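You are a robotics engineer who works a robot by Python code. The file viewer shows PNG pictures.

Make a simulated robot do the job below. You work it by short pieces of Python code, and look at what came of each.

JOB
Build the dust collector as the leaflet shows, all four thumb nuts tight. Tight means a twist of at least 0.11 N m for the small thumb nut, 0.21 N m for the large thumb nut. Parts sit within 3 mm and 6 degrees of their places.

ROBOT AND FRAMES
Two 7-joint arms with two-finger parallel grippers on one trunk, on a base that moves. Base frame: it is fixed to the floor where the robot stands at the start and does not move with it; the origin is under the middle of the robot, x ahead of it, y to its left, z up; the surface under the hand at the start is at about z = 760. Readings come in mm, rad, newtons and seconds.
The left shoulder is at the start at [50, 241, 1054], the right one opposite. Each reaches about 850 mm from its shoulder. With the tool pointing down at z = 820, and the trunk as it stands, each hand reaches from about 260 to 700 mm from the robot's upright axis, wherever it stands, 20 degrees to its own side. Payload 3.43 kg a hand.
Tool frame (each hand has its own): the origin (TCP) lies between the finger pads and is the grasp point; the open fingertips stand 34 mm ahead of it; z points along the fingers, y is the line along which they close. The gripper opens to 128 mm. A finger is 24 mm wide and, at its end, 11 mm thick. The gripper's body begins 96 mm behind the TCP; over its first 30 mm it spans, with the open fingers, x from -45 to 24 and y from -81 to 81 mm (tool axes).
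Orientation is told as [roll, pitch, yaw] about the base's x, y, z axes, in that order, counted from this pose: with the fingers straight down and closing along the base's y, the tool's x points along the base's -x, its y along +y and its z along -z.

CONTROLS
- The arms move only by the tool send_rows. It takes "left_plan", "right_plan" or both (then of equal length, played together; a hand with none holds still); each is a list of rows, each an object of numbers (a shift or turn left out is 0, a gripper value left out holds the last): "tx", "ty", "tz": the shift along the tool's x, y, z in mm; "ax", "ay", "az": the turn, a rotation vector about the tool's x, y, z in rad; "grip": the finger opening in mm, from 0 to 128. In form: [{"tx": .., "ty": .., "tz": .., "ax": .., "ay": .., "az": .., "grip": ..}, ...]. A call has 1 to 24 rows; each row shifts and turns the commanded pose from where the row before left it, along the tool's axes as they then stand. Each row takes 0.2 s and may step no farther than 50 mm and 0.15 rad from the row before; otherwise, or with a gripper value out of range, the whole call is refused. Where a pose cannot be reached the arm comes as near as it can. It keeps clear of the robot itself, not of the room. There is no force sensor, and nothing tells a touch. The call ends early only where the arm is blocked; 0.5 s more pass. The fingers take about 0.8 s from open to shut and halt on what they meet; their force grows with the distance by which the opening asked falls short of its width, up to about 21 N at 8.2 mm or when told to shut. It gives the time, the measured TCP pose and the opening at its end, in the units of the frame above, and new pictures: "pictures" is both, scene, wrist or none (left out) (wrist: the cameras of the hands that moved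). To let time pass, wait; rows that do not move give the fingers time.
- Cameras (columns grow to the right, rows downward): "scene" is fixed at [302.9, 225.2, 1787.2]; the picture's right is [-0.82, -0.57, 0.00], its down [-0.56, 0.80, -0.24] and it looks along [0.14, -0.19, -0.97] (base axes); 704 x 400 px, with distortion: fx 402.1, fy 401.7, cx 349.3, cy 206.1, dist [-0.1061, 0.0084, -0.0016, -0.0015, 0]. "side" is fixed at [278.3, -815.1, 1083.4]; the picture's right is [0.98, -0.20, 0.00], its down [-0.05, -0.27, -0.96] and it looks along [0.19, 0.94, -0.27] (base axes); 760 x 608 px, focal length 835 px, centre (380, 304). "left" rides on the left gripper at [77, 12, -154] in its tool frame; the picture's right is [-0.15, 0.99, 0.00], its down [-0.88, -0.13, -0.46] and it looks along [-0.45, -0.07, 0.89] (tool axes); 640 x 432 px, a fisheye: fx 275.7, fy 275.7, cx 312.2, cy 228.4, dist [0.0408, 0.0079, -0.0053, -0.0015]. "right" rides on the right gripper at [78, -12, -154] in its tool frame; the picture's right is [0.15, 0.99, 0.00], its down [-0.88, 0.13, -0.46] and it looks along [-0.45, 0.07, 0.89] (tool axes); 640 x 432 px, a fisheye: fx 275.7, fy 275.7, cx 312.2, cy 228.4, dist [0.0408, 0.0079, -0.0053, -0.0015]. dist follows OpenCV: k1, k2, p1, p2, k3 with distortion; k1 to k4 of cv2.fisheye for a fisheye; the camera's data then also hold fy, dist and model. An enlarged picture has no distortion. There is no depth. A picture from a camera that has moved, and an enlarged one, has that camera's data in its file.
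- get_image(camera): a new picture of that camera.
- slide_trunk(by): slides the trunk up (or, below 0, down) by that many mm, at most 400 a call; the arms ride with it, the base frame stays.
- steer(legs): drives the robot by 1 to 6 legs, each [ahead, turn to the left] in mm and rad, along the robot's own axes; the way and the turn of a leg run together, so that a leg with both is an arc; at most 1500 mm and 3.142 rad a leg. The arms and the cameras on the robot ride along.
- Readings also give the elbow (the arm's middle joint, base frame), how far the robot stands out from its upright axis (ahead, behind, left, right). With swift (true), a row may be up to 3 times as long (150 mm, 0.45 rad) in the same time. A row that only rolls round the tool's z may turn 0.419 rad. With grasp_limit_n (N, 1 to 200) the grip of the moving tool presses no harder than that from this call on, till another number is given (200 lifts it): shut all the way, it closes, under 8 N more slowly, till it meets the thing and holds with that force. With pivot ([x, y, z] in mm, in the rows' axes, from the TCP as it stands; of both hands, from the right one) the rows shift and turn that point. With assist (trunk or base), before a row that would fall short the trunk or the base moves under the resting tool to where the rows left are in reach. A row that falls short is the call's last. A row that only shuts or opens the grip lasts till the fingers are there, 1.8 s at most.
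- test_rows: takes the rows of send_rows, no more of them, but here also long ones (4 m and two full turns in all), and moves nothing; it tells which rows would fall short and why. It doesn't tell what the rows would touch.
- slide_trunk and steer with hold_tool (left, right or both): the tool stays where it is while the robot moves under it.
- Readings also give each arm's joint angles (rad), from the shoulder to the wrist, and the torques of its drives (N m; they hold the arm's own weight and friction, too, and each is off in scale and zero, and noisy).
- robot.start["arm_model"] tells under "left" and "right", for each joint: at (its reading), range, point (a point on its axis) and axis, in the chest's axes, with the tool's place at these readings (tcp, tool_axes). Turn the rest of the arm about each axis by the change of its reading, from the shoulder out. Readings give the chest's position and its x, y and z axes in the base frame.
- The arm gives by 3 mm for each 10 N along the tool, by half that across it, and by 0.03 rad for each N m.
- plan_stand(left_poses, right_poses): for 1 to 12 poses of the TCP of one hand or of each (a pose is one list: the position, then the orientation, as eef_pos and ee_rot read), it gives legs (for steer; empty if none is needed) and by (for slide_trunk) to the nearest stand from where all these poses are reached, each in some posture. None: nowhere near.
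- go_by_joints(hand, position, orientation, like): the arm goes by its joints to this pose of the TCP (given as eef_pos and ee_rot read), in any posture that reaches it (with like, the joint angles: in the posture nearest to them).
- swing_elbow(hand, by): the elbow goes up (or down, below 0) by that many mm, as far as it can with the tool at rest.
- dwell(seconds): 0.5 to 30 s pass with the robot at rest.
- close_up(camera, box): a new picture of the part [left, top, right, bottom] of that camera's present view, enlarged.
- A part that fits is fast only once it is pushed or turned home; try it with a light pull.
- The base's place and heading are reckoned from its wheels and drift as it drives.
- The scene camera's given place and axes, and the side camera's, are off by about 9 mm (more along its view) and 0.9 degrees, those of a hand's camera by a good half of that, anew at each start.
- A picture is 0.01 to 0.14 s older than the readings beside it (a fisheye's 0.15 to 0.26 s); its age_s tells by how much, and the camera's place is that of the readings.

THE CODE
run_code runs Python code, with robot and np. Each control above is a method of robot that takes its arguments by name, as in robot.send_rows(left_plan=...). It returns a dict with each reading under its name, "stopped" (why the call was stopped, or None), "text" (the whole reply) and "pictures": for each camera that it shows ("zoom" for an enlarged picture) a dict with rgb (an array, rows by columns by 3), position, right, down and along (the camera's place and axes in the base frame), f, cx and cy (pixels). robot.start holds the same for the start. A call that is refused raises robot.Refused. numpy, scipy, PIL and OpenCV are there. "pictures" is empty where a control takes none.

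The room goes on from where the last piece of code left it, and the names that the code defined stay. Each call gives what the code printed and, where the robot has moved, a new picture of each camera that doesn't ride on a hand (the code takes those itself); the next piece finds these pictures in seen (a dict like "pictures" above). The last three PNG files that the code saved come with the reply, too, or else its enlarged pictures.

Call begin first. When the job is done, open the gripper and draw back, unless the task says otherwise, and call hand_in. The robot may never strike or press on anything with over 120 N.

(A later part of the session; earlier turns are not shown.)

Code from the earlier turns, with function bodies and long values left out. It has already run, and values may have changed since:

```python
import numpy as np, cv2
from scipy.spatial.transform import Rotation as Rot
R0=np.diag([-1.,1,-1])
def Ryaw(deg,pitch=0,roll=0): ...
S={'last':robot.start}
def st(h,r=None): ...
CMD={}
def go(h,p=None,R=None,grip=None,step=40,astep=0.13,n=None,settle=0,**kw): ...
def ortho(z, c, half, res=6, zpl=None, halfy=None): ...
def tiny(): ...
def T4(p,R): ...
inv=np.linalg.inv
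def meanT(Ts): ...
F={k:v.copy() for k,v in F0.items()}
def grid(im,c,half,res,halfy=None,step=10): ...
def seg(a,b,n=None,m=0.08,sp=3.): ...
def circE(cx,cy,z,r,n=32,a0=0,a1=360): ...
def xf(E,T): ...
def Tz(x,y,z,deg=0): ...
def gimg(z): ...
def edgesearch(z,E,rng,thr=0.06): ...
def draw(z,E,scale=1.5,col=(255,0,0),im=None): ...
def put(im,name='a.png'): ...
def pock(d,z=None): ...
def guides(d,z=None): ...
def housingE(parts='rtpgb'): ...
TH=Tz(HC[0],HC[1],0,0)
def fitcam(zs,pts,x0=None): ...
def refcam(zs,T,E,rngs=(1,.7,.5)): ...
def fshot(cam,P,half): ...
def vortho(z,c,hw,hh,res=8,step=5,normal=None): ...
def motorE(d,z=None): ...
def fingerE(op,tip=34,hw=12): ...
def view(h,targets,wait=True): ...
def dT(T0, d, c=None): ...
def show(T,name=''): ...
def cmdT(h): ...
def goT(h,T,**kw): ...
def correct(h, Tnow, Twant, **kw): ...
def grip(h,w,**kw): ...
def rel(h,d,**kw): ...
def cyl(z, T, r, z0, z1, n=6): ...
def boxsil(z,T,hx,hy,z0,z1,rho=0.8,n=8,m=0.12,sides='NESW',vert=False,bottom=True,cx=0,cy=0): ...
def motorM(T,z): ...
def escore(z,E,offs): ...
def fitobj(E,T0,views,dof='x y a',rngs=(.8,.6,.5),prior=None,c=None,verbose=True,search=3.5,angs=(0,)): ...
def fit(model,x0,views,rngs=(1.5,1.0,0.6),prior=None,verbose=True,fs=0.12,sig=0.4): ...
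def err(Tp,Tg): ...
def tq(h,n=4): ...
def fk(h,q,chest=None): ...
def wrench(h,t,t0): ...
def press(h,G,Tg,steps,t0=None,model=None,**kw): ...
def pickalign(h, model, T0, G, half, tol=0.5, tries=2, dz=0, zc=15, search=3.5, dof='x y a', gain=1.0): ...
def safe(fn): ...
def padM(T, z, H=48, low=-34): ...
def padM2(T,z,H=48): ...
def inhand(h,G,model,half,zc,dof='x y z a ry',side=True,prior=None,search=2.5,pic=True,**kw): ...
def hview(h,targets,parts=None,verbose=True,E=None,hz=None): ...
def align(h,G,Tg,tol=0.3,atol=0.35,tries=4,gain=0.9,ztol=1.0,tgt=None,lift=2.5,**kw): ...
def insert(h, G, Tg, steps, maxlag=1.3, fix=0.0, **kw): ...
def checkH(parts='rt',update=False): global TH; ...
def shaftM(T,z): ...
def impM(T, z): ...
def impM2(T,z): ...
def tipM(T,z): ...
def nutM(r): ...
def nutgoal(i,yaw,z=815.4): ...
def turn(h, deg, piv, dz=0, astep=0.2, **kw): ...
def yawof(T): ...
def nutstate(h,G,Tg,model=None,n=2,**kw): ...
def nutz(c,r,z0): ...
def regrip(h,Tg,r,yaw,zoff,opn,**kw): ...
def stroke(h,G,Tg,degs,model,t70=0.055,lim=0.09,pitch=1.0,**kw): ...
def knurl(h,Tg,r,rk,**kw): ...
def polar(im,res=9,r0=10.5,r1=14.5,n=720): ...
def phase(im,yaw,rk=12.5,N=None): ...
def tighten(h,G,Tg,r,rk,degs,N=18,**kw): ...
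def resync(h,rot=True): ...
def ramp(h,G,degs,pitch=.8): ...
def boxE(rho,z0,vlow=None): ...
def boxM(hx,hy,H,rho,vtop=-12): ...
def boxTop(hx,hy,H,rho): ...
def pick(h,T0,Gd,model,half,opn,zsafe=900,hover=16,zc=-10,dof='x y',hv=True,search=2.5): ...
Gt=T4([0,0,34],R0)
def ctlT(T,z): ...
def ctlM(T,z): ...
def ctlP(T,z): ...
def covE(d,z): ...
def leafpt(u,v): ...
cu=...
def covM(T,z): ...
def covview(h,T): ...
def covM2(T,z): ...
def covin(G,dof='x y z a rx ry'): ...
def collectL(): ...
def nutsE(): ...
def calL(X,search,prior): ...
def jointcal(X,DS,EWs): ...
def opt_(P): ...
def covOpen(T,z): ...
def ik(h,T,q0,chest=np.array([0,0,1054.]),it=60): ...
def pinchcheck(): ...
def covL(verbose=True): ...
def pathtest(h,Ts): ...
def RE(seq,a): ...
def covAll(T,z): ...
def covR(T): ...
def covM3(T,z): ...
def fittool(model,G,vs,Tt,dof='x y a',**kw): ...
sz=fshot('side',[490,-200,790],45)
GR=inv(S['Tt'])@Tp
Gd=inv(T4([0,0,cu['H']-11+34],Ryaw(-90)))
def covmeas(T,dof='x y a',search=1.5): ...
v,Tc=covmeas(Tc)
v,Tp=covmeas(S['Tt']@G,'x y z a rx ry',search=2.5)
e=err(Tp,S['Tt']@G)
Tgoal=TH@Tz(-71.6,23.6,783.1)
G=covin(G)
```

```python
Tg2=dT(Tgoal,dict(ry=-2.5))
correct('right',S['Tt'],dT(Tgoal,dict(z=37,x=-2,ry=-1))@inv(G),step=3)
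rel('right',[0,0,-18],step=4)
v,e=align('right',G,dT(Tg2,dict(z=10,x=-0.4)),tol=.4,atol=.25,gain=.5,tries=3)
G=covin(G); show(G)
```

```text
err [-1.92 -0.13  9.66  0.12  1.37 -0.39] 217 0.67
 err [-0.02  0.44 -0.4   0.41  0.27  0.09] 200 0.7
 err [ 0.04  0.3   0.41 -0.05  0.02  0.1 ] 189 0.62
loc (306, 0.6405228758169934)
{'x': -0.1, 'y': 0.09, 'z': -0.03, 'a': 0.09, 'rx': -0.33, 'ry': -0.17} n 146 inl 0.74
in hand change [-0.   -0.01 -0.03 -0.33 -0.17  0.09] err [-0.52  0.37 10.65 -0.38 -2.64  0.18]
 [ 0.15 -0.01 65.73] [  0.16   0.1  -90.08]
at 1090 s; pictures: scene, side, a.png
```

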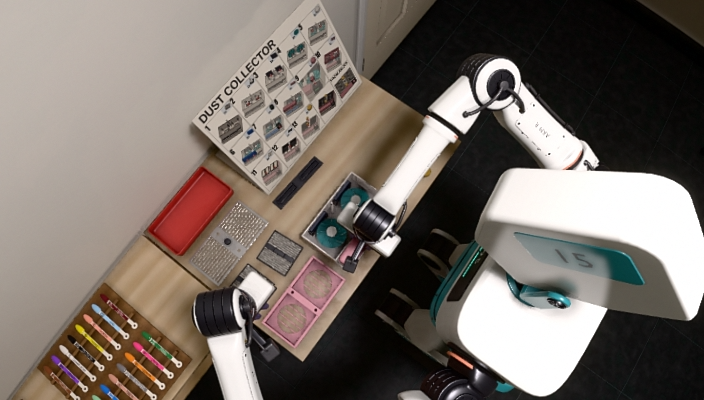

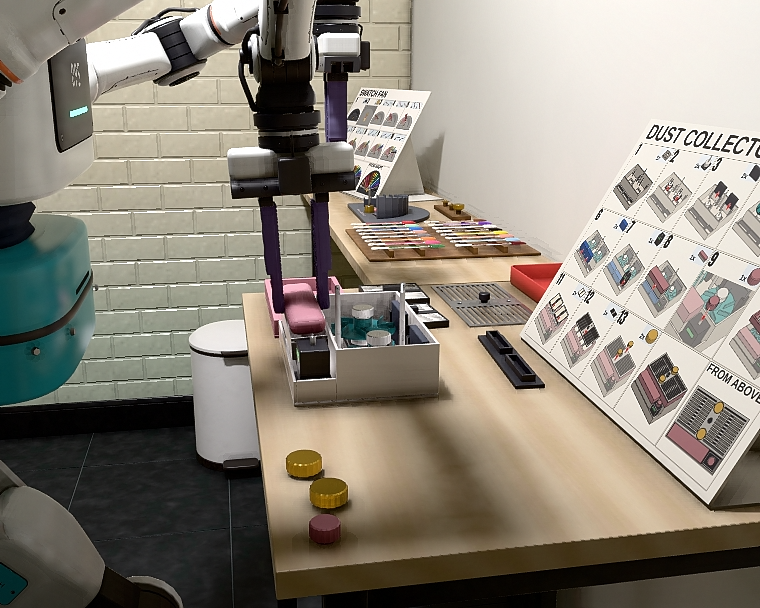

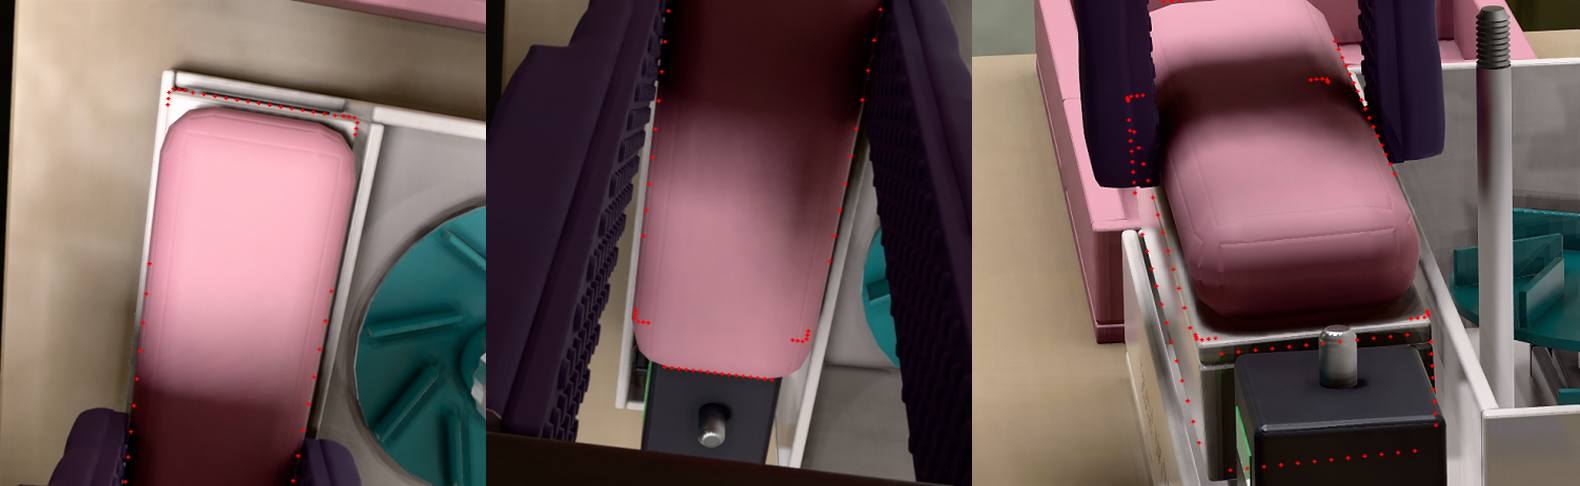

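```python
tiny()
Tg3=dT(Tg2,dict(x=0.1,y=-0.3))
v,e=align('right',G,dT(Tg3,dict(z=8)),tol=.3,atol=.35,gain=.5,tries=4)
e,c=insert('right',G,Tg3,[1.7,1.2,1.2,0.9],maxlag=1.3)
print([np.round((S['Tt']@[x,21,34,1])[:3],1) for x in(-12,12)])
```

```text
err [-0.58  0.64  2.61 -0.38 -0.15  0.18] 180 0.68
 err [ 0.3   0.04 -0.71 -0.01  0.13  0.21] 202 0.72
err [-0.62 -0.46  6.1   0.08  0.06  0.16] lag 0.5 F [-0.5 -1.8 -0.1] open 37.5 0.63
err [ 0.23 -0.09  4.28  0.03  0.06  0.18] lag -0.11 F [-0.4 -1.4 -0.2] open 37.5 0.69
err [ 0.2  -0.18  3.5   0.    0.05  0.18] lag 0.31 F [ 0.4 -2.7 -0.2] open 37.5 0.68
err [ 0.32 -0.18  3.41 -0.07 -0.02  0.13] lag 1.11 F [-0.6 -1.3  3.7] open 37.5 0.69
[array([375.4,  57.6, 819.1]), array([375.4,  81.6, 819.2])]
at 1100 s; pictures: scene, side, t.png
```

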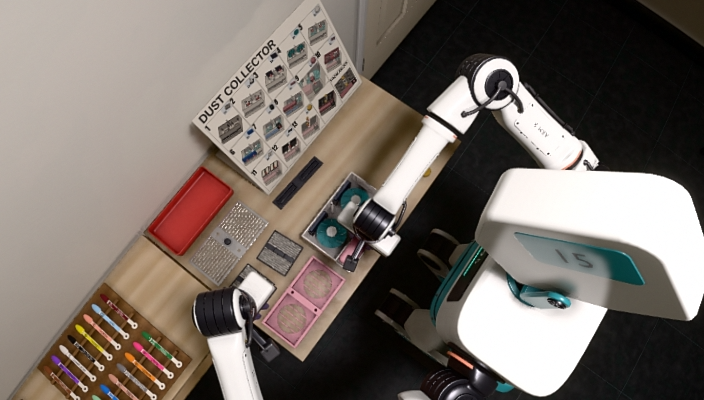

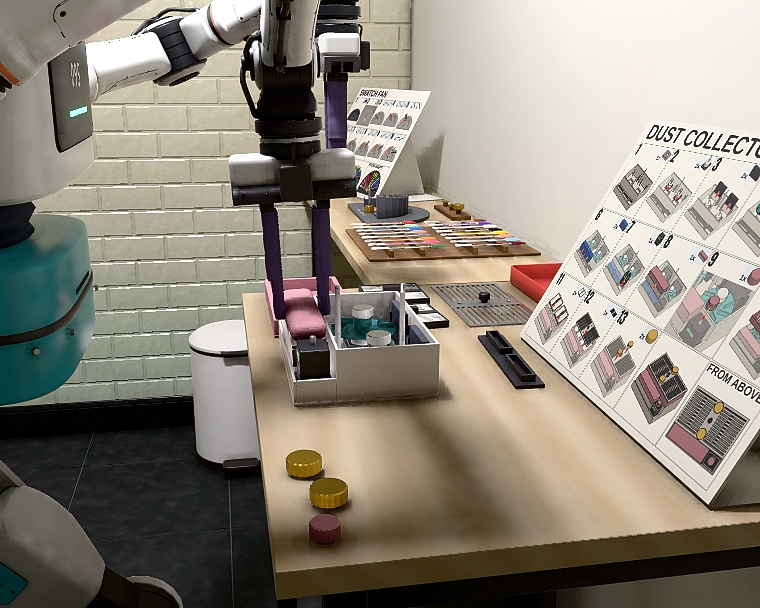

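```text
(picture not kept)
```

```python
rel('right',[0,0,1.2],n=1); grip('right',46,grasp_limit_n=200); rel('right',[0,0,20],step=6)
go('right',None,Ryaw(-90))
def covM4(T,z):
    E=[boxsil(z,T,cu['hx'],cu['hy'],23,cu['H'],cu['rho'],n=16,m=.2,bottom=False)]
    if z.get('cam')!='side': E.append(seg([-17,76.1,23.1],[17,76.1,23.1],14))
    else: E+=[seg([-19,-70,zz],[-19,60,zz],20) for zz in (20.3,23.2)]+[seg([-18.9,-76.2,8],[-18.9,-76.2,22],6)]
    return np.vstack(E)
def covcheck():
    v=covview('right',Tgoal); sz=fshot('side',(Tgoal@[0,-20,20,1])[:3],42); best=None
    for dz in (0,1.5,3):
        Tp=fitobj(covM4,dT(Tgoal,dict(z=dz)),v+[sz],'x y z a rx ry',search=1.5,prior=dict(a=.5,rx=1,ry=1.5,z=1.5),rngs=(1.2,.9,.6,.5),verbose=False); s_=S['fit'][0]*S['fit'][1]
        if best is None or s_>best[0]: best=(s_,Tp,S['fit'])
    Tp=best[1]; print('cover',np.round(err(Tp,Tgoal),2),best[2])
    put(np.hstack([draw(z,xf(covM4(Tp,z),Tp),s) for z,s in ((v[0],.95),(sz,1))])); return Tp
Tcov=covcheck()
```

```text
cover [-0.32 -0.44  1.99  0.74 -0.1   0.05] (126, 0.7619047619047619)
at 1103 s; pictures: scene, side, a.png
```

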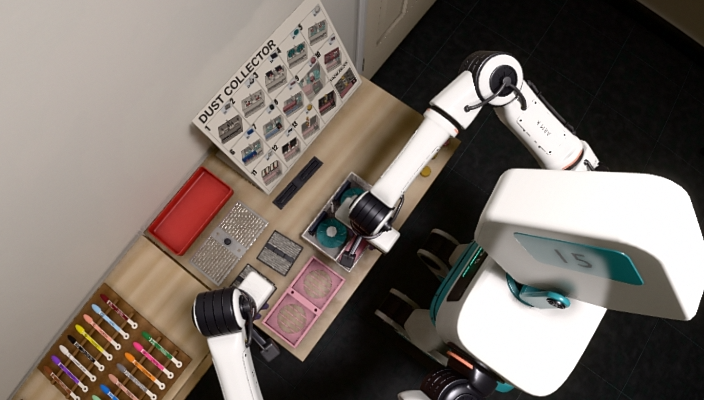

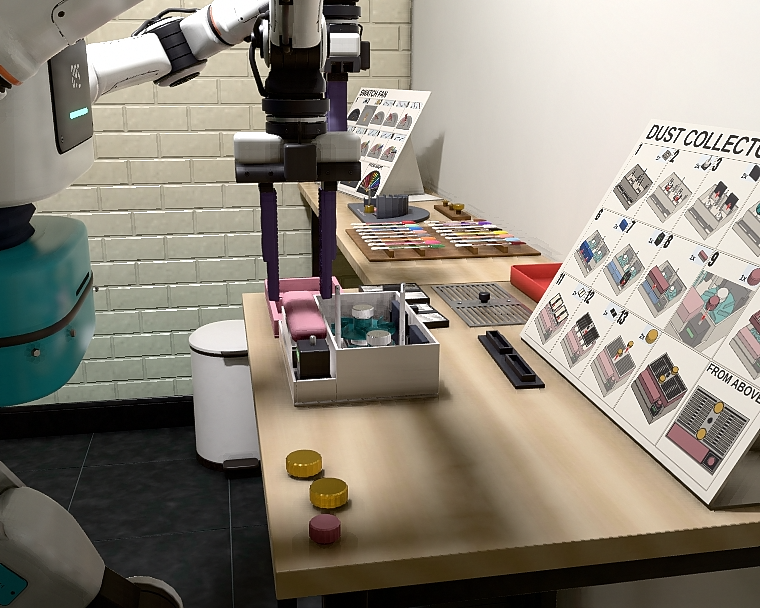

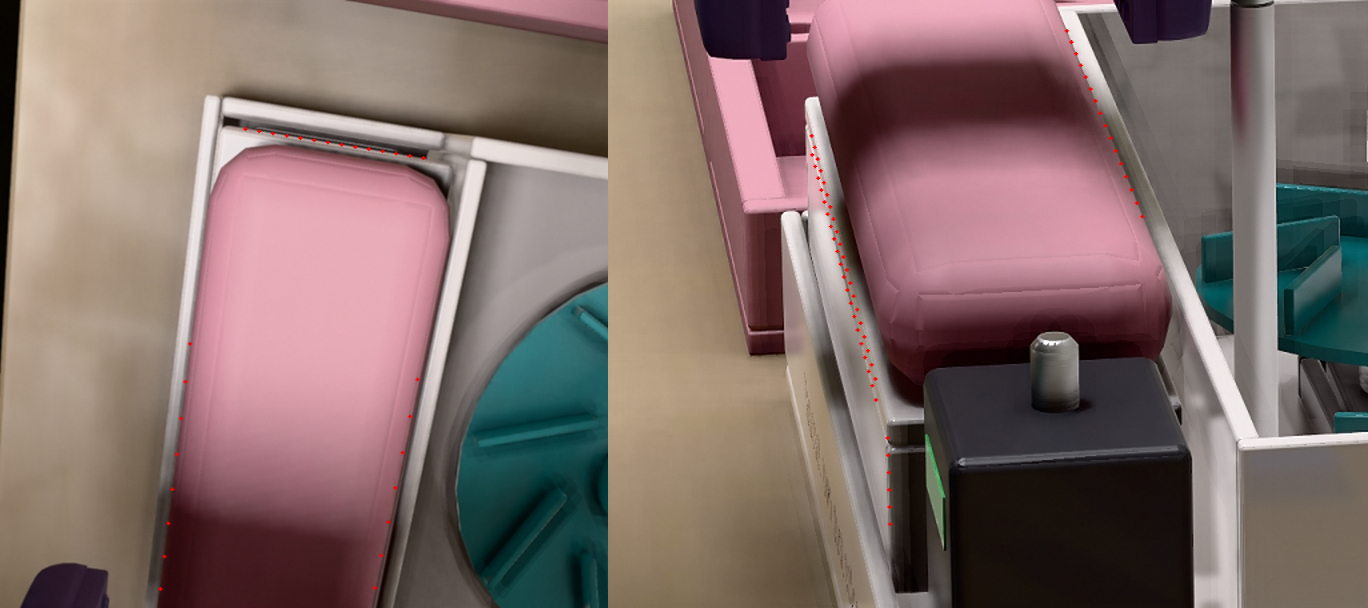

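```python
rel('right',[0,0,30],step=10); go('right',None,Ryaw(0),grip=70)
Ttop=Tgoal@Tz(0,0,cu['H']); 
v=hview('right',[],verbose=False); resync('right')
goT('right',dT(Ttop,dict(z=8))@inv(Gt),step=8)
v,e=align('right',Gt,dT(Ttop,dict(z=6.5)),tol=1,tries=1)
t0=tq('right',3)
v=press('right',Gt,Ttop,[3,2,2,2,2,2,1.5],t0=t0)
rel('right',[0,0,14],step=5); rel('right',[0,0,45]); go('right',None,Ryaw(-90),grip=100)
Tcov=covcheck()
```

```text
err [-0.53  0.52  1.34 -0.04  0.13 -0.03] 198 0.67
 err [ 0.19  0.63  0.61  0.01  0.11 -0.01] 175 0.69
err [ 0.39  0.72  4.48 -0.02  0.09 -0.04] lag [-0.09  1.25  0.82] F [ 0.5  0.8 -0.2] open 70.5
err [ 0.27  1.08  3.85  0.    0.06 -0.04] lag [-0.22  1.6   2.18] F [-0.5  0.6  4.3] open 70.3
err [ 0.57  0.12  2.14 -0.01  0.05  0.03] lag [0.07 0.64 2.47] F [-0.5  2.3  8.8] open 70.1
err [ 0.37  0.85  3.56  0.09 -0.01 -0.05] lag [-0.16  1.32  5.9 ] F [ 0.3  2.6 13.7] open 70.1
err [ 0.35  1.02  3.73  0.01 -0.   -0.07] lag [-0.18  1.54  8.07] F [-0.6 -0.8 15.5] open 70.1
err [ 0.37  0.9   3.52  0.03 -0.03 -0.04] lag [-0.17  1.4   9.85] F [-0.7 -1.1 19.5] open 70.1
err [ 0.34  1.03  3.69  0.   -0.02 -0.06] lag [-0.2   1.55 11.53] F [-0.9 -2.  24.5] open 70.1
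cover [-0.42  0.47  3.36  0.89 -0.14  0.08] (126, 0.7619047619047619)
at 1133 s; pictures: scene, side, a.png
```

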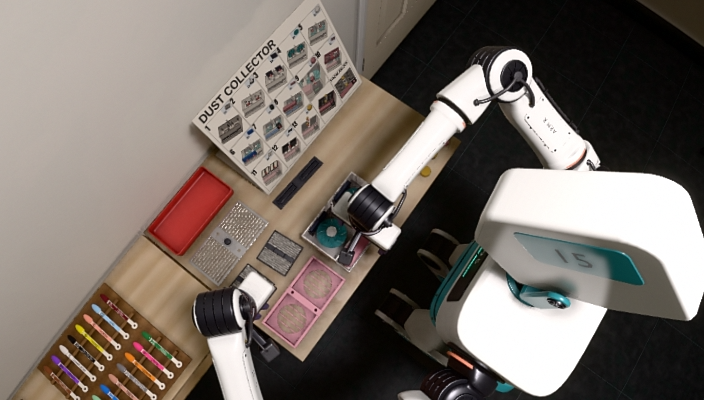

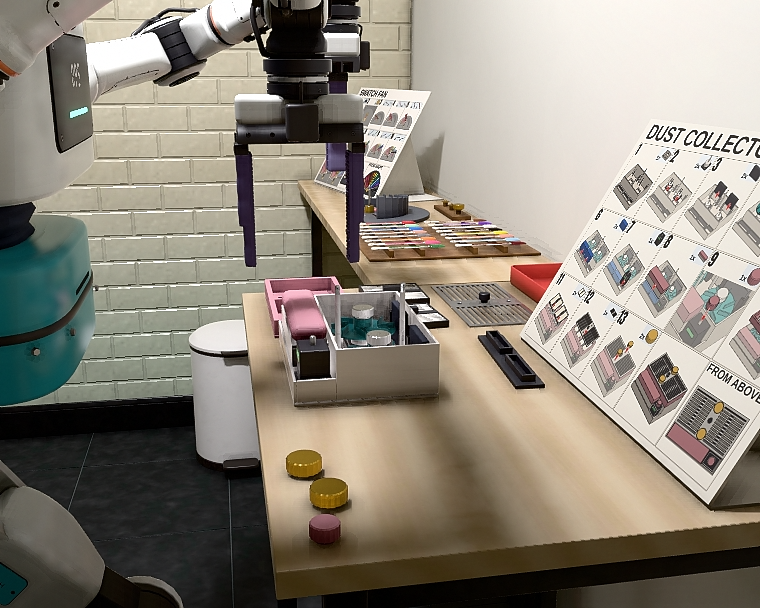

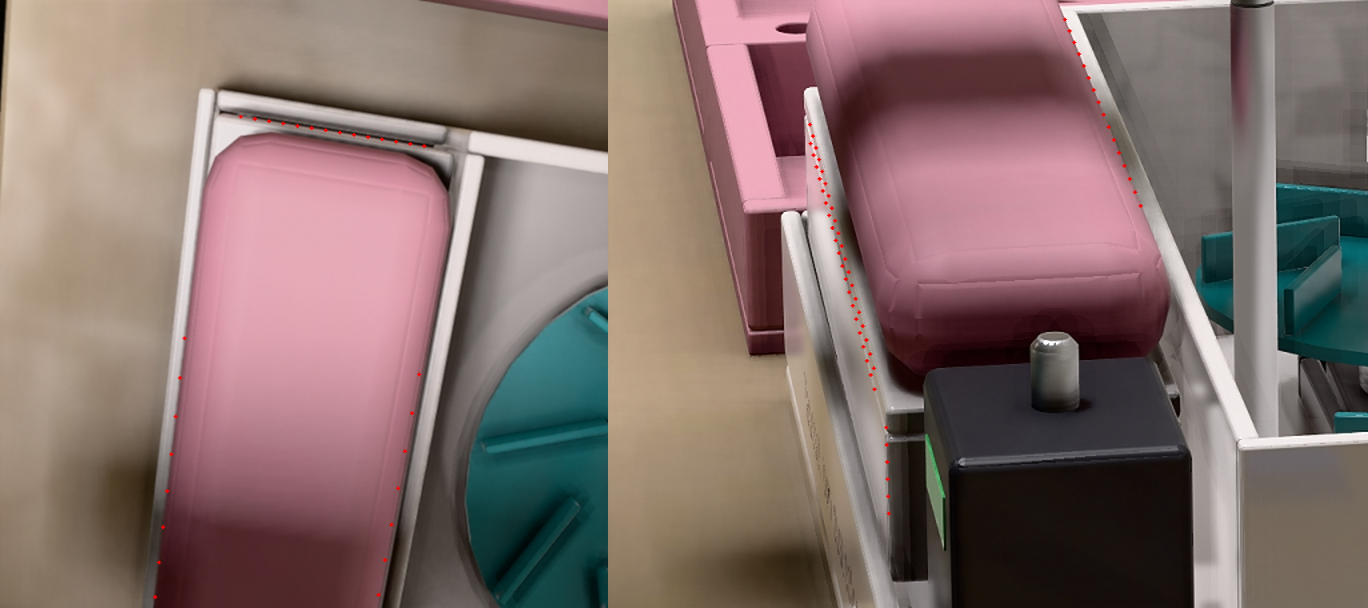

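```python
tiny()
HP='rt'
grip('right',0)
def tap(h,P,yaw,depth=(4,3,3,2),hover=4):
    Tp=Tz(*P); Gt_=inv(T4([0,0,35],Ryaw(yaw)))
    go(h,[P[0],P[1],905],Ryaw(yaw)); goT(h,dT(Tp,dict(z=hover+10))@inv(Gt_),step=20)
    v,e=align(h,Gt_,dT(Tp,dict(z=hover)),tol=.8,tries=2,gain=.6,atol=.6)
    t0=tq(h,2)
    for d in depth:
        rel(h,[0,0,-d],n=max(2,int(d/1.5))); t=tq(h,1); hview(h,[],verbose=False); F_=wrench(h,t,t0)[2]
        print('   z',round(err(S['Tt']@Gt_,Tp)[2],2),'F',round(F_,1),end=';')
        if F_>26: break
    print(); rel(h,[0,0,16],step=5); go(h,[CMD[h][0][0],CMD[h][0][1],905],step=25)
for s in (1,-1):
    tap('right',(TH@[36.0,s*50,813.7,1])[:3],-90,depth=(5,3,3,1.5))
for i in (0,1):
    tap('right',nutgoal(i,0,815.05)[:3,3],-90,depth=(5,4,3,3))
```

```text
err [-0.36  0.99  9.6   0.17 -0.22 -0.06] 127 0.76
 err [ 0.44  0.03  0.58  0.16 -0.19 -0.1 ] 127 0.76
   z -0.18 F 0.4;   z -2.07 F 5.8;   z 0.59 F 12.7;   z 0.64 F 15.1;
 err [ 0.04  0.83  8.96  0.14 -0.14 -0.06] 121 0.94
 err [ 0.7  -0.06  0.23  0.18 -0.19 -0.08] 124 0.91
   z -0.88 F 0.2;   z -0.88 F 6.1;   z -0.85 F 12.7;   z -0.99 F 14.6;
 err [-0.39  0.5   9.83  0.18 -0.16 -0.08] 125 0.86
 err [ 0.37  0.43 -0.67  0.15 -0.16 -0.07] 129 0.79
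   z 0.84 F 2.8;   z 0.09 F 11.0;   z -0.55 F 17.0;   z 0.3 F 23.0;
 err [ 0.14  0.76  8.02  0.2  -0.18 -0.06] 117 0.92
 err [-0.04 -0.48  0.38  0.2  -0.17 -0.06] 125 0.92
   z -0.31 F 0.3;   z -0.47 F 8.6;   z -0.61 F 15.3;   z -0.7 F 21.6;
at 1190 s; pictures: scene, side, t.png
```

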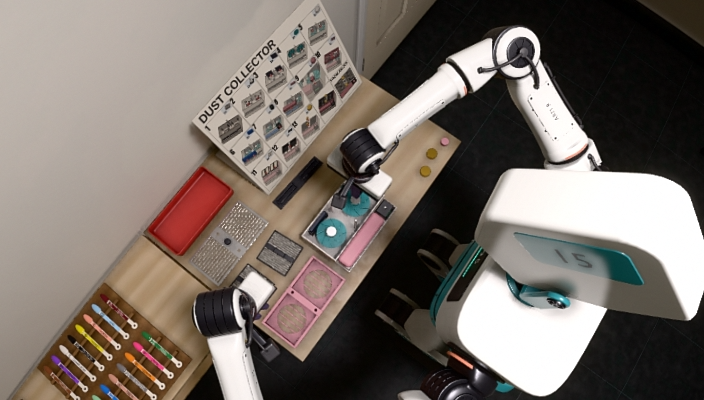

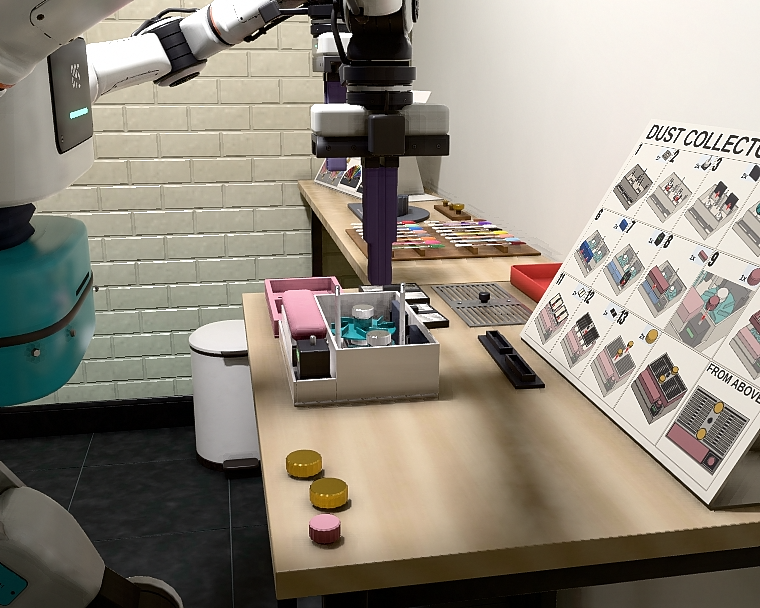

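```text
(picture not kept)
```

```python
def EH(): return np.vstack([housingE('rt'),nutsE()])
_hv=hview
def hview(h,targets,parts=None,verbose=True,E=None,hz=None):
    return _hv(h,targets,verbose=verbose,E=(EHF() if E is None else E),hz=hz)
EHF=EH
go('right',[370,-100,905],Ryaw(-90),grip=100)
vs=checkH(update=True)
Tg=TH@Tz(-71.7,-76.1,815.1)
v=hview('right',[(Tg[:3,3],25)]); resync('right'); sz=fshot('side',Tg[:3,3],25)
def ctlP(T,z): return np.vstack([boxTop(14.9,19,24,1.5)(T,z),circE(0,0,9,2.0,16)]+([cyl(z,T,2.95,1,7)] if z.get('cam')=='side' else []))
TCp=fitobj(ctlP,Tg,[v[0],sz],'x y z a',search=1.2); print('controller',np.round(err(TCp,Tg),2))
sh=fit(lambda d,z:np.vstack([circE(d['x'],d['y'],d['z'],d['r'],20)]),dict(x=TCp[0,3],y=TCp[1,3],z=TCp[2,3]+9,r=2),[v[0],sz],(.6,.4))
kn=fit(lambda d,z:circE(d['x'],d['y'],d['z'],d['r'],48),dict(x=333.5,y=-294.3,z=773.3,r=10),[fshot('side',F['K'],20),fshot('scene',F['K'],40)],(1.2,.8,.5))
TK=Tz(kn['x'],kn['y'],kn['z']); nk=nutM(kn['r'])
put(np.hstack([draw(v[0],xf(ctlP(TCp,v[0]),TCp),.7),draw(sz,xf(ctlP(TCp,sz),TCp),448/608)]))
G=pick('right',TK,inv(T4([0,0,25.5],Ryaw(-90))),nk,22,34,hover=15,zc=0,hv=False); show(G)
```

```text
housing moved [ 0.04  0.04 -0.01] (509, 0.6444007858546169)
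tool [368.94 -99.48 902.73] [ -0.08   0.06 -89.98]
  reading err [-0.17  0.09 -0.2 ] cmd err [ 1.06 -0.52  2.27] (221, 0.8461538461538461)
{'x': -0.11, 'y': 0.07, 'z': 0.25, 'a': 0.09} n 115 inl 0.89
controller [0.29 1.27 0.25 0.   0.   0.09]
{'x': 355.6, 'y': -28.19, 'z': 824.49, 'r': 1.9} n 26 inl 0.92
{'x': 333.29, 'y': -294.42, 'z': 773.15, 'r': 10.07} n 90 inl 0.96
 pick err [ 0.38 -0.49  1.42  0.06  0.06 -0.05] part [-0.21  0.22  0.  ] 58 0.9
 pick err [ 0.44 -0.5   1.47  0.07  0.06 -0.06] part [-0.26  0.18  0.  ] 58 0.9
 pick err [ 1.06  0.42  1.29  0.05  0.08 -0.04] part [ 0.78 -0.34  0.  ] 60 0.87
 pick err [ 0.28 -0.61  0.32  0.07  0.06 -0.05] part [0.04 0.15 0.  ] 62 0.79
 pick err [ 0.28 -0.56  0.27  0.06  0.07 -0.05] part [-0.02  0.14  0.  ] 60 0.82
grip 20.9
{'x': 0.02, 'y': -0.09, 'a': 0.0} n 54 inl 0.85
vs plan [ 0.08  0.45 -0.27 -0.07 -0.07  0.05]
 [ 0.45  0.08 25.77] [  0.07  -0.07 -90.05]
at 1200 s; pictures: scene, side, a.png
```

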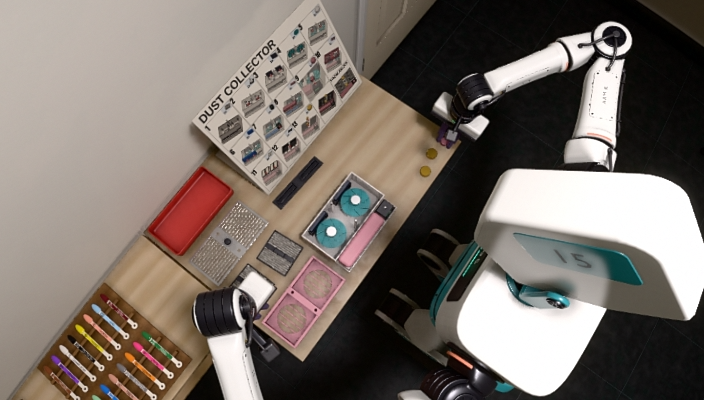

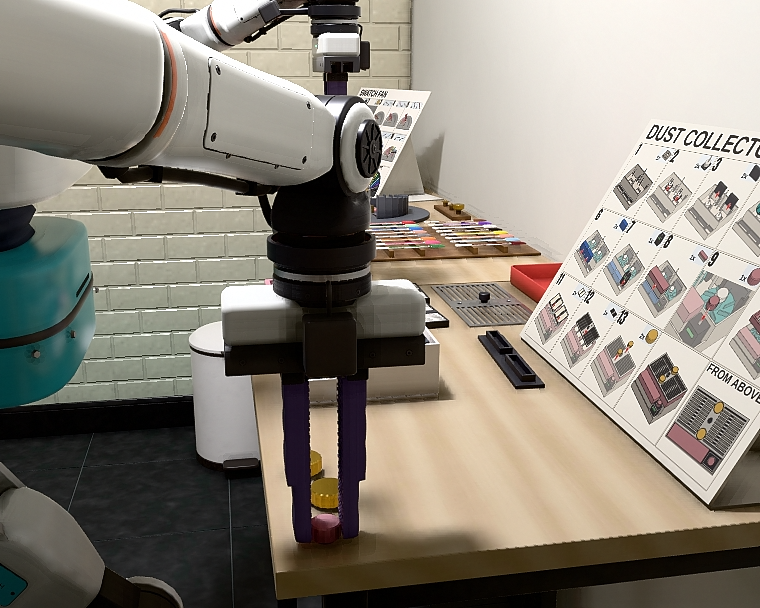

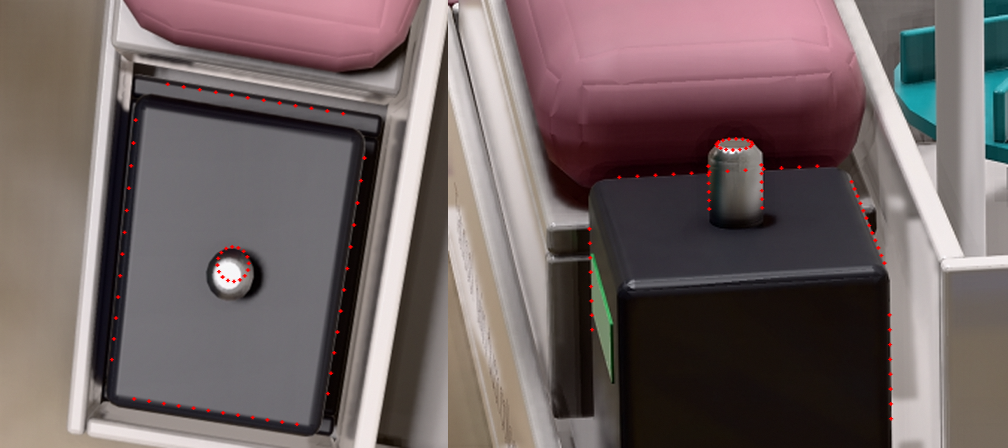

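```python
import inspect
tiny()
```

```text
at 1200 s; pictures: t.png
```

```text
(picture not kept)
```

```python
h='right'
print(CMD[h][0], G[:3,3])
rel(h,[0,0,6],step=3); print(S['last']['right_opening'])
go(h,[CMD[h][0][0],CMD[h][0][1],900],step=15); print(S['last']['right_opening'])
P=np.array([355.5,-29.3,820])
vs=[fshot('side',P,35),fshot('scene',P,35)]
print(sh if 'sh' in globals() else None); show(TCp,'ctrl')
put(np.hstack([draw(z,np.vstack([circE(355.5,-29.3,824.5,1.9),circE(355.5,-29.3,815.4,3)]),.9) for z in vs]))
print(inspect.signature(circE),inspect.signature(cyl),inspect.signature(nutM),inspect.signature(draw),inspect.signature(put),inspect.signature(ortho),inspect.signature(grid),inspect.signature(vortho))
```

```text
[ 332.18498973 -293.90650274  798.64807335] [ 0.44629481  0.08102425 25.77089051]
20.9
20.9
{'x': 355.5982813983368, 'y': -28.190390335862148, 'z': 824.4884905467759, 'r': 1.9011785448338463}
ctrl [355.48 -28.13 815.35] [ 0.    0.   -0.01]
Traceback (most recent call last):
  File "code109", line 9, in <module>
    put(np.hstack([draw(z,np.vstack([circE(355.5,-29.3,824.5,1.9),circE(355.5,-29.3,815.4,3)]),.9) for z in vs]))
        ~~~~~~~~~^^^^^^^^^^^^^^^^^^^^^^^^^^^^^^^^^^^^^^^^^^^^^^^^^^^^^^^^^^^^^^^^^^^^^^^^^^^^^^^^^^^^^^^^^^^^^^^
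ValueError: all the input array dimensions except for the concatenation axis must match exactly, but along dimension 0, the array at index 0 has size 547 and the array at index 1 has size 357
at 1202 s; pictures: scene, side, 2971_zoom.png, 2972_zoom.png
```

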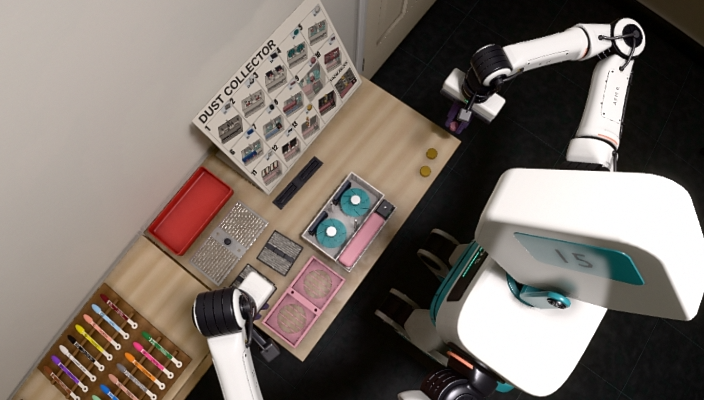

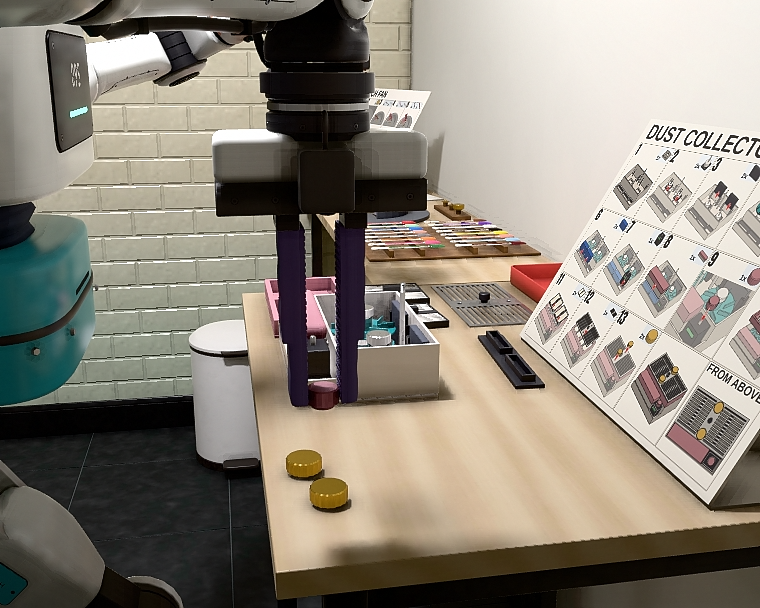

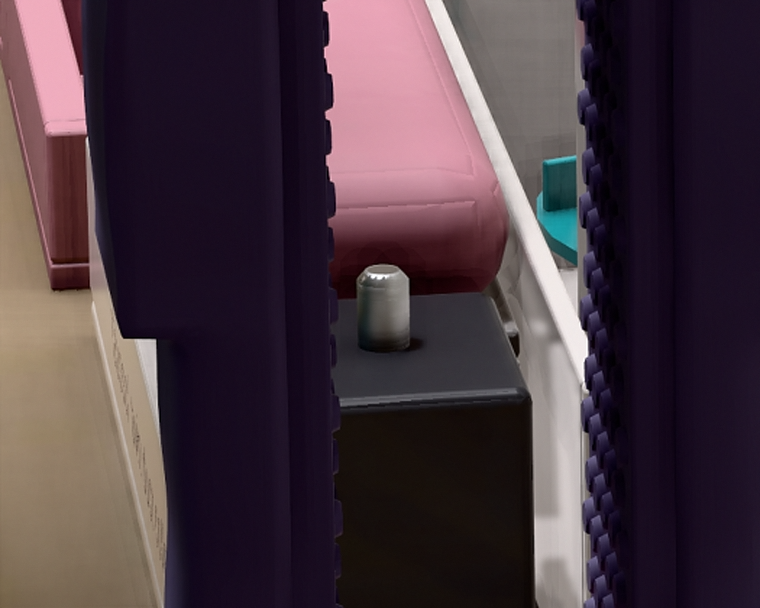

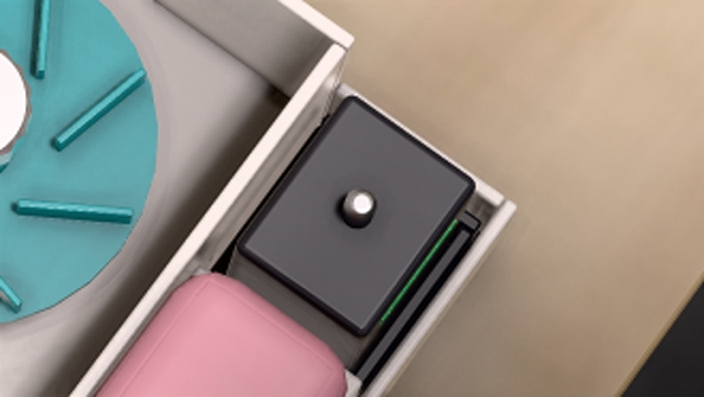

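```python
def hs(ims):
    H=max(i.shape[0] for i in ims); return np.hstack([np.pad(i,((0,H-i.shape[0]),(0,0),(0,0))) for i in ims])
def shM(T,z):
    E=[circE(0,0,9.1,1.9,24)]
    if z['cam']!='scene': E.append(cyl(z,T,3,1.5,7,8))
    return np.vstack(E)
def ctM(T,z): return shM(T,z)
TS=fitobj(shM,Tz(355.5,-29.3,815.4),vs,'x y z',search=.6,rngs=(.6,.5,.4),prior=dict(z=.5)); show(TS)
put(hs([draw(z,xf(shM(TS,z),TS),1.) for z in vs]))
```

```text
{'x': 0.13, 'y': 0.19, 'z': 0.31} n 47 inl 0.87
 [355.43 -29.11 815.71] [0. 0. 0.]
at 1202 s; pictures: a.png
```

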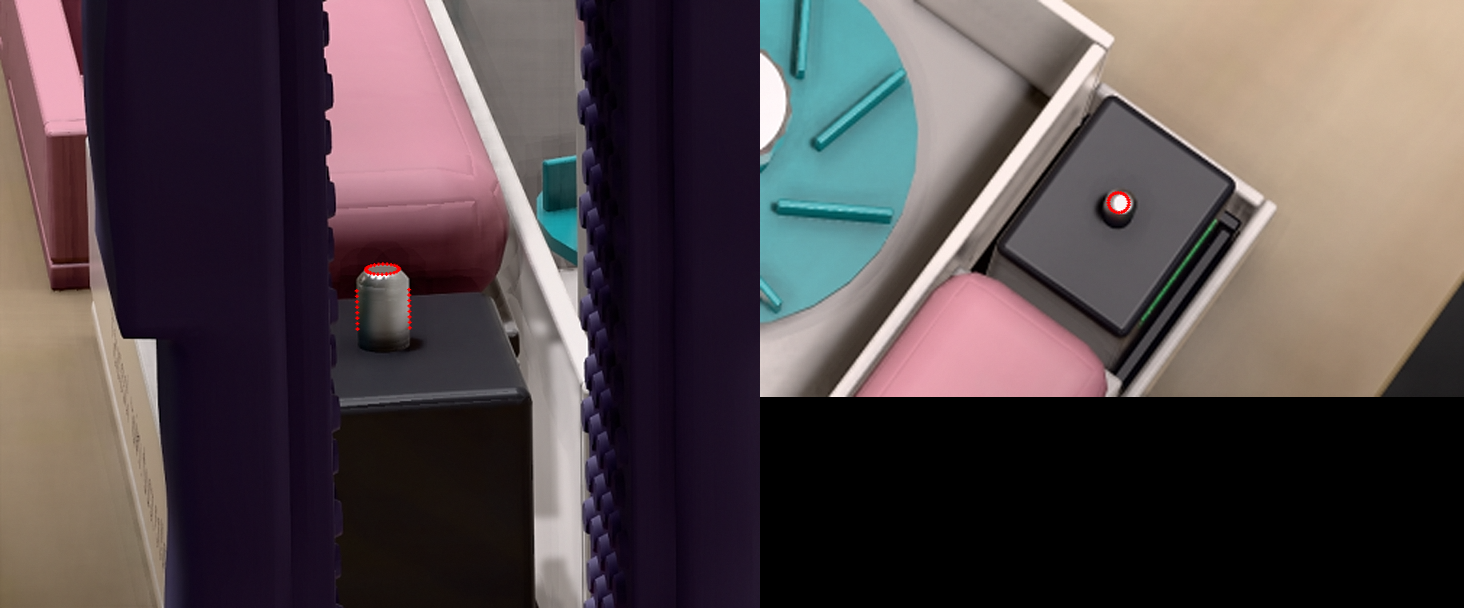

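```python
print(np.round(G,3))
Rk=(cmdT(h)@G)[:3,:3]; print(Rot.from_matrix(Rk).as_euler('xyz',degrees=True))
G[:3,:3]=Ryaw(-90).T
Tg=Tz(355.45,-29.15,829.5)
go(h,[356,-29,905],Ryaw(-90),step=25)
goT(h,dT(Tg,dict(z=17))@inv(G),step=15)
v=hview(h,[([355.45,-29.15,835],30)]); resync(h)
def knobM(T,z):
    E=[circE(0,0,0,10.07,48)]
    if z['cam']=='side': E=[cyl(z,T,11,-9,-2,6),circE(0,0,0,10.07,48)]
    return np.vstack(E)
s=fshot('side',[355.45,-29.15,835],25)
Tp=S['Tt']@G; show(Tp)
put(hs([draw(z,np.vstack([xf(knobM(Tp,z),Tp),xf(shM(TS,z),TS)]),1.) for z in (v[0],s)]))
```

```text
[[ 0.001  1.     0.001  0.446]
 [ 1.    -0.001 -0.001  0.081]
 [-0.001  0.001 -1.    25.771]
 [ 0.     0.     0.     1.   ]]
[-0.06590375 -0.06728445  0.05240665]
tool [356.5  -29.44 873.91] [  0.02   0.08 -90.04]
  reading err [ 0.55 -0.74 -0.6 ] cmd err [-1.13 -0.15 -1.64] (251, 0.6454183266932271)
 [356.59 -28.96 848.14] [ 0.08 -0.02 -0.04]
at 1206 s; pictures: scene, side, a.png
```

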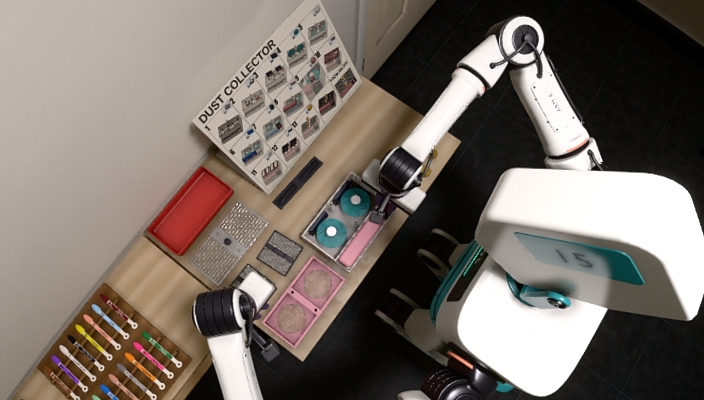

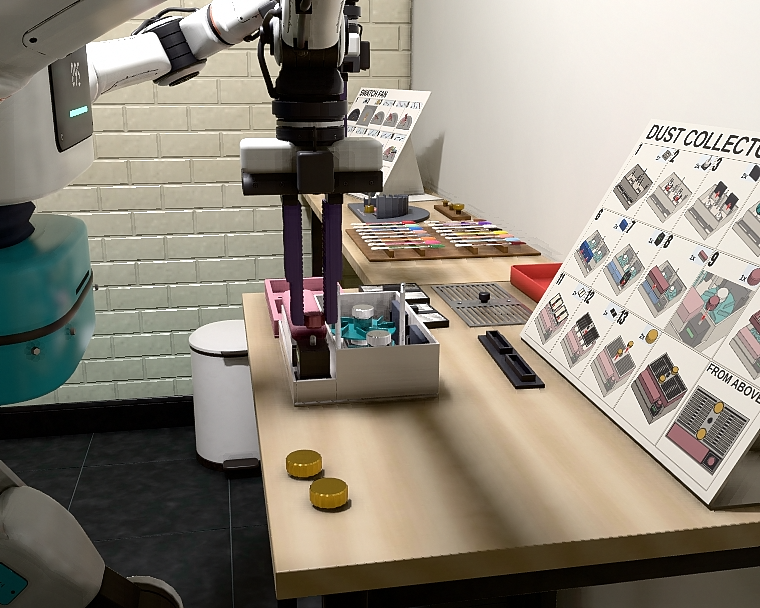

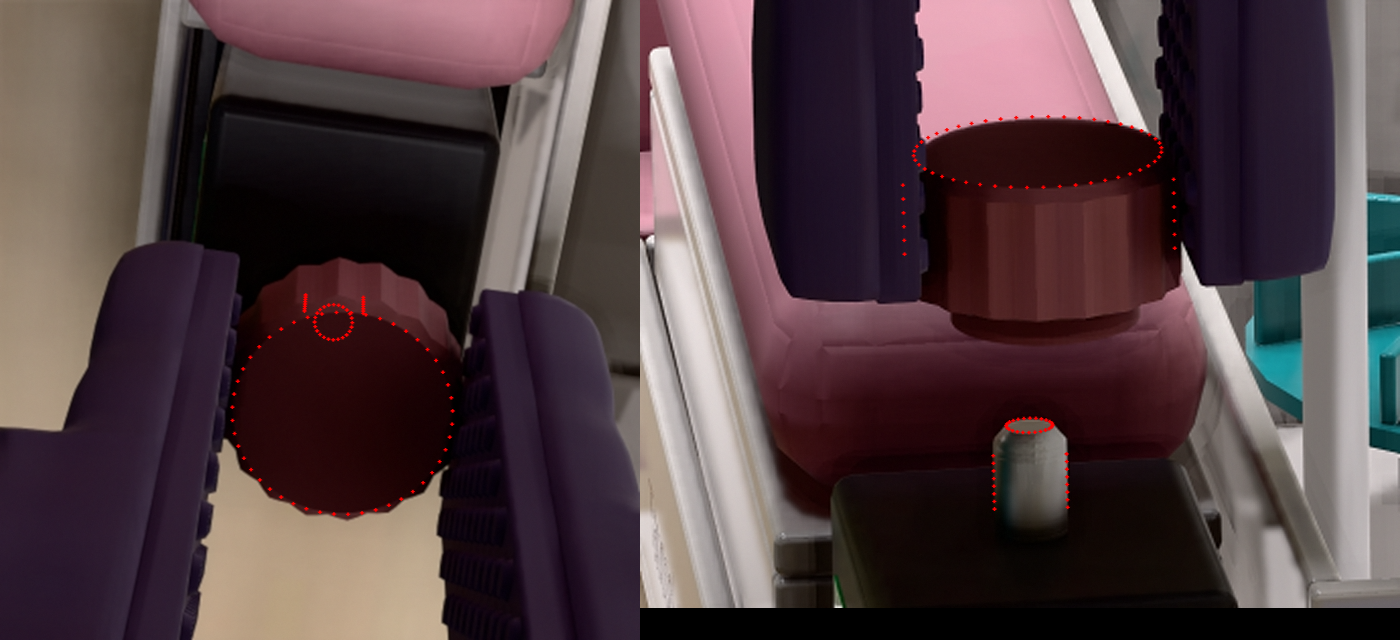

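```python
rel(h,[-.6,0,-6],step=3)
v,e=align(h,G,dT(Tg,dict(z=12)),tol=.3,tries=3,gain=.5,atol=.5)
s=fshot('side',[355.45,-29.15,832],22); Tp=S['Tt']@G
im0=draw(s,np.vstack([xf(knobM(Tp,s),Tp),xf(shM(TS,s),TS)]),1.)
e,c=insert(h,G,Tg,[2.5,2,2,2,2],maxlag=1.5)
s=fshot('side',[355.45,-29.15,828],22); Tp=S['Tt']@G
put(hs([im0,draw(s,np.vstack([xf(knobM(Tp,s),Tp),xf(shM(TS,s),TS)]),1.)]))
```

```text
err [ 1.11  0.23  0.34  0.12 -0.01 -0.04] 232 0.65
 err [-0.25  0.52 -0.19  0.07 -0.02  0.03] 227 0.72
 err [ 0.09  0.13  0.49  0.08 -0.02  0.01] 232 0.71
err [ 0.25  0.15 10.58  0.08 -0.01 -0.01] lag 0.58 F [ 0.  -0.4 -0. ] open 20.9 0.7
err [ 0.17  0.19  8.35  0.01 -0.01 -0.04] lag 0.36 F [-0.1 -1.8  0.5] open 20.9 0.67
err [ 0.11 -0.03  6.13  0.05 -0.03  0.01] lag 0.14 F [-1.  -2.7 -0.4] open 20.9 0.66
err [ 0.03 -0.06  3.72  0.07 -0.04  0.01] lag -0.28 F [-0.1 -1.9  0.3] open 20.9 0.69
err [ 0.06 -0.14  2.41  0.08  0.02  0.04] lag 0.42 F [ 1.  -1.3 -1.2] open 20.9 0.67
at 1220 s; pictures: scene, side, a.png
```

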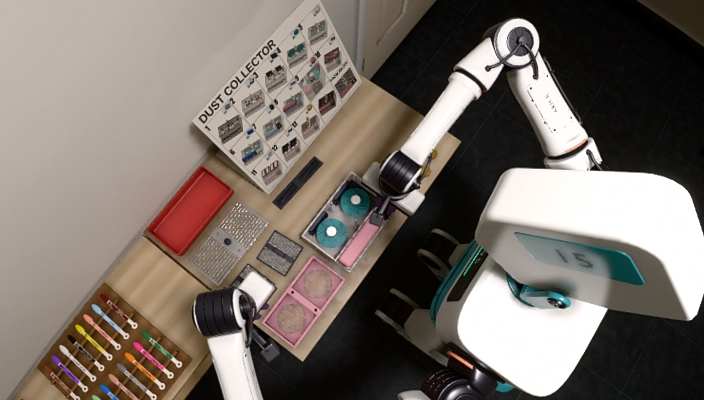

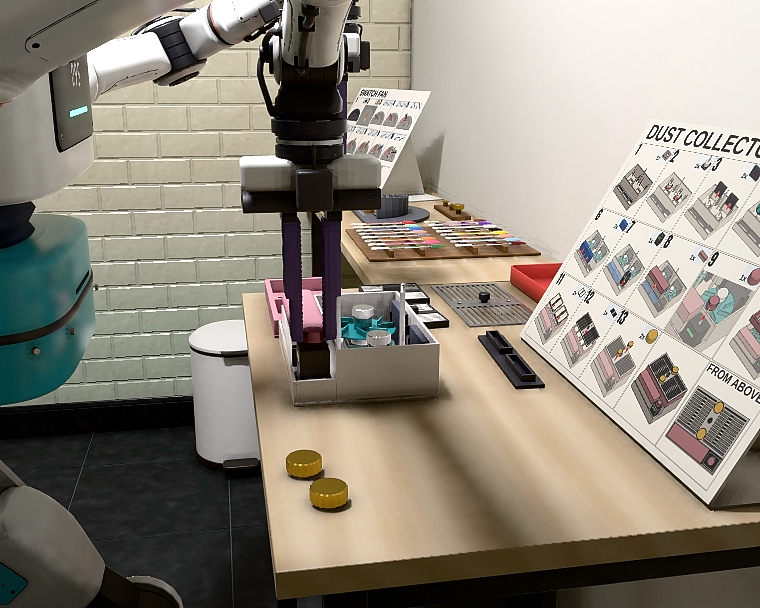

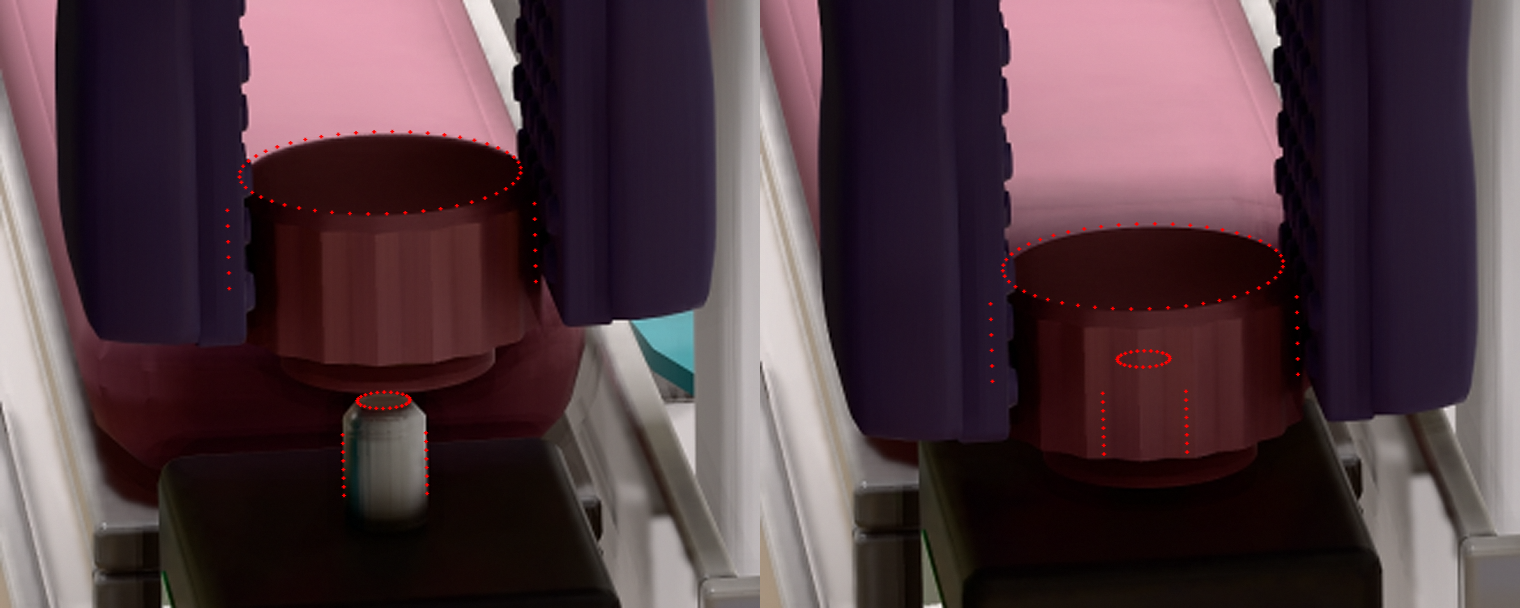

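```python
t0=tq(h,3)
v=press(h,G,Tg,[1.5,1.5,2,2,2],t0=t0,model=nk)
s=fshot('side',[355.45,-29.15,826],22); Tp=S['Tt']@G
put(hs([draw(v[0],xf(nk(Tp,v[0]),Tp),.9),draw(s,np.vstack([xf(knobM(Tp,s),Tp),xf(shM(TS,s),TS)]),1.)]))
```

```text
err [ 0.01 -0.13  0.96  0.11 -0.03 -0.02] lag [0.46 0.16 0.56] F [-0.2 -0.5 -0.1] open 20.9
   seen [ 0.03 -0.44  0.11  0.11 -0.03  0.07]
err [-0.2  -0.28  0.77  0.04 -0.23 -0.08] lag [0.16 0.05 1.88] F [-0.4 -1.3  4.9] open 20.9
   seen [-0.12 -0.5  -0.04  0.04 -0.23  0.82]
err [-0.25 -0.29  0.75  0.03 -0.17 -0.01] lag [0.13 0.04 3.85] F [-1.8 -3.8 10.1] open 20.9
   seen [-0.17 -0.49  0.06  0.03 -0.17  0.56]
err [-0.28 -0.22  0.67  0.04 -0.16 -0.04] lag [0.1  0.11 5.78] F [-0.6 -2.8 12.6] open 20.9
   seen [-0.27 -0.51 -0.21  0.04 -0.16  0.62]
err [-0.25  0.01 -1.13  0.16 -0.16 -0.06] lag [0.14 0.28 5.98] F [-1.2 -3.  14. ] open 21.0
   seen [-0.19 -0.69 -0.5   0.16 -0.16 -0.11]
at 1232 s; pictures: scene, side, a.png
```

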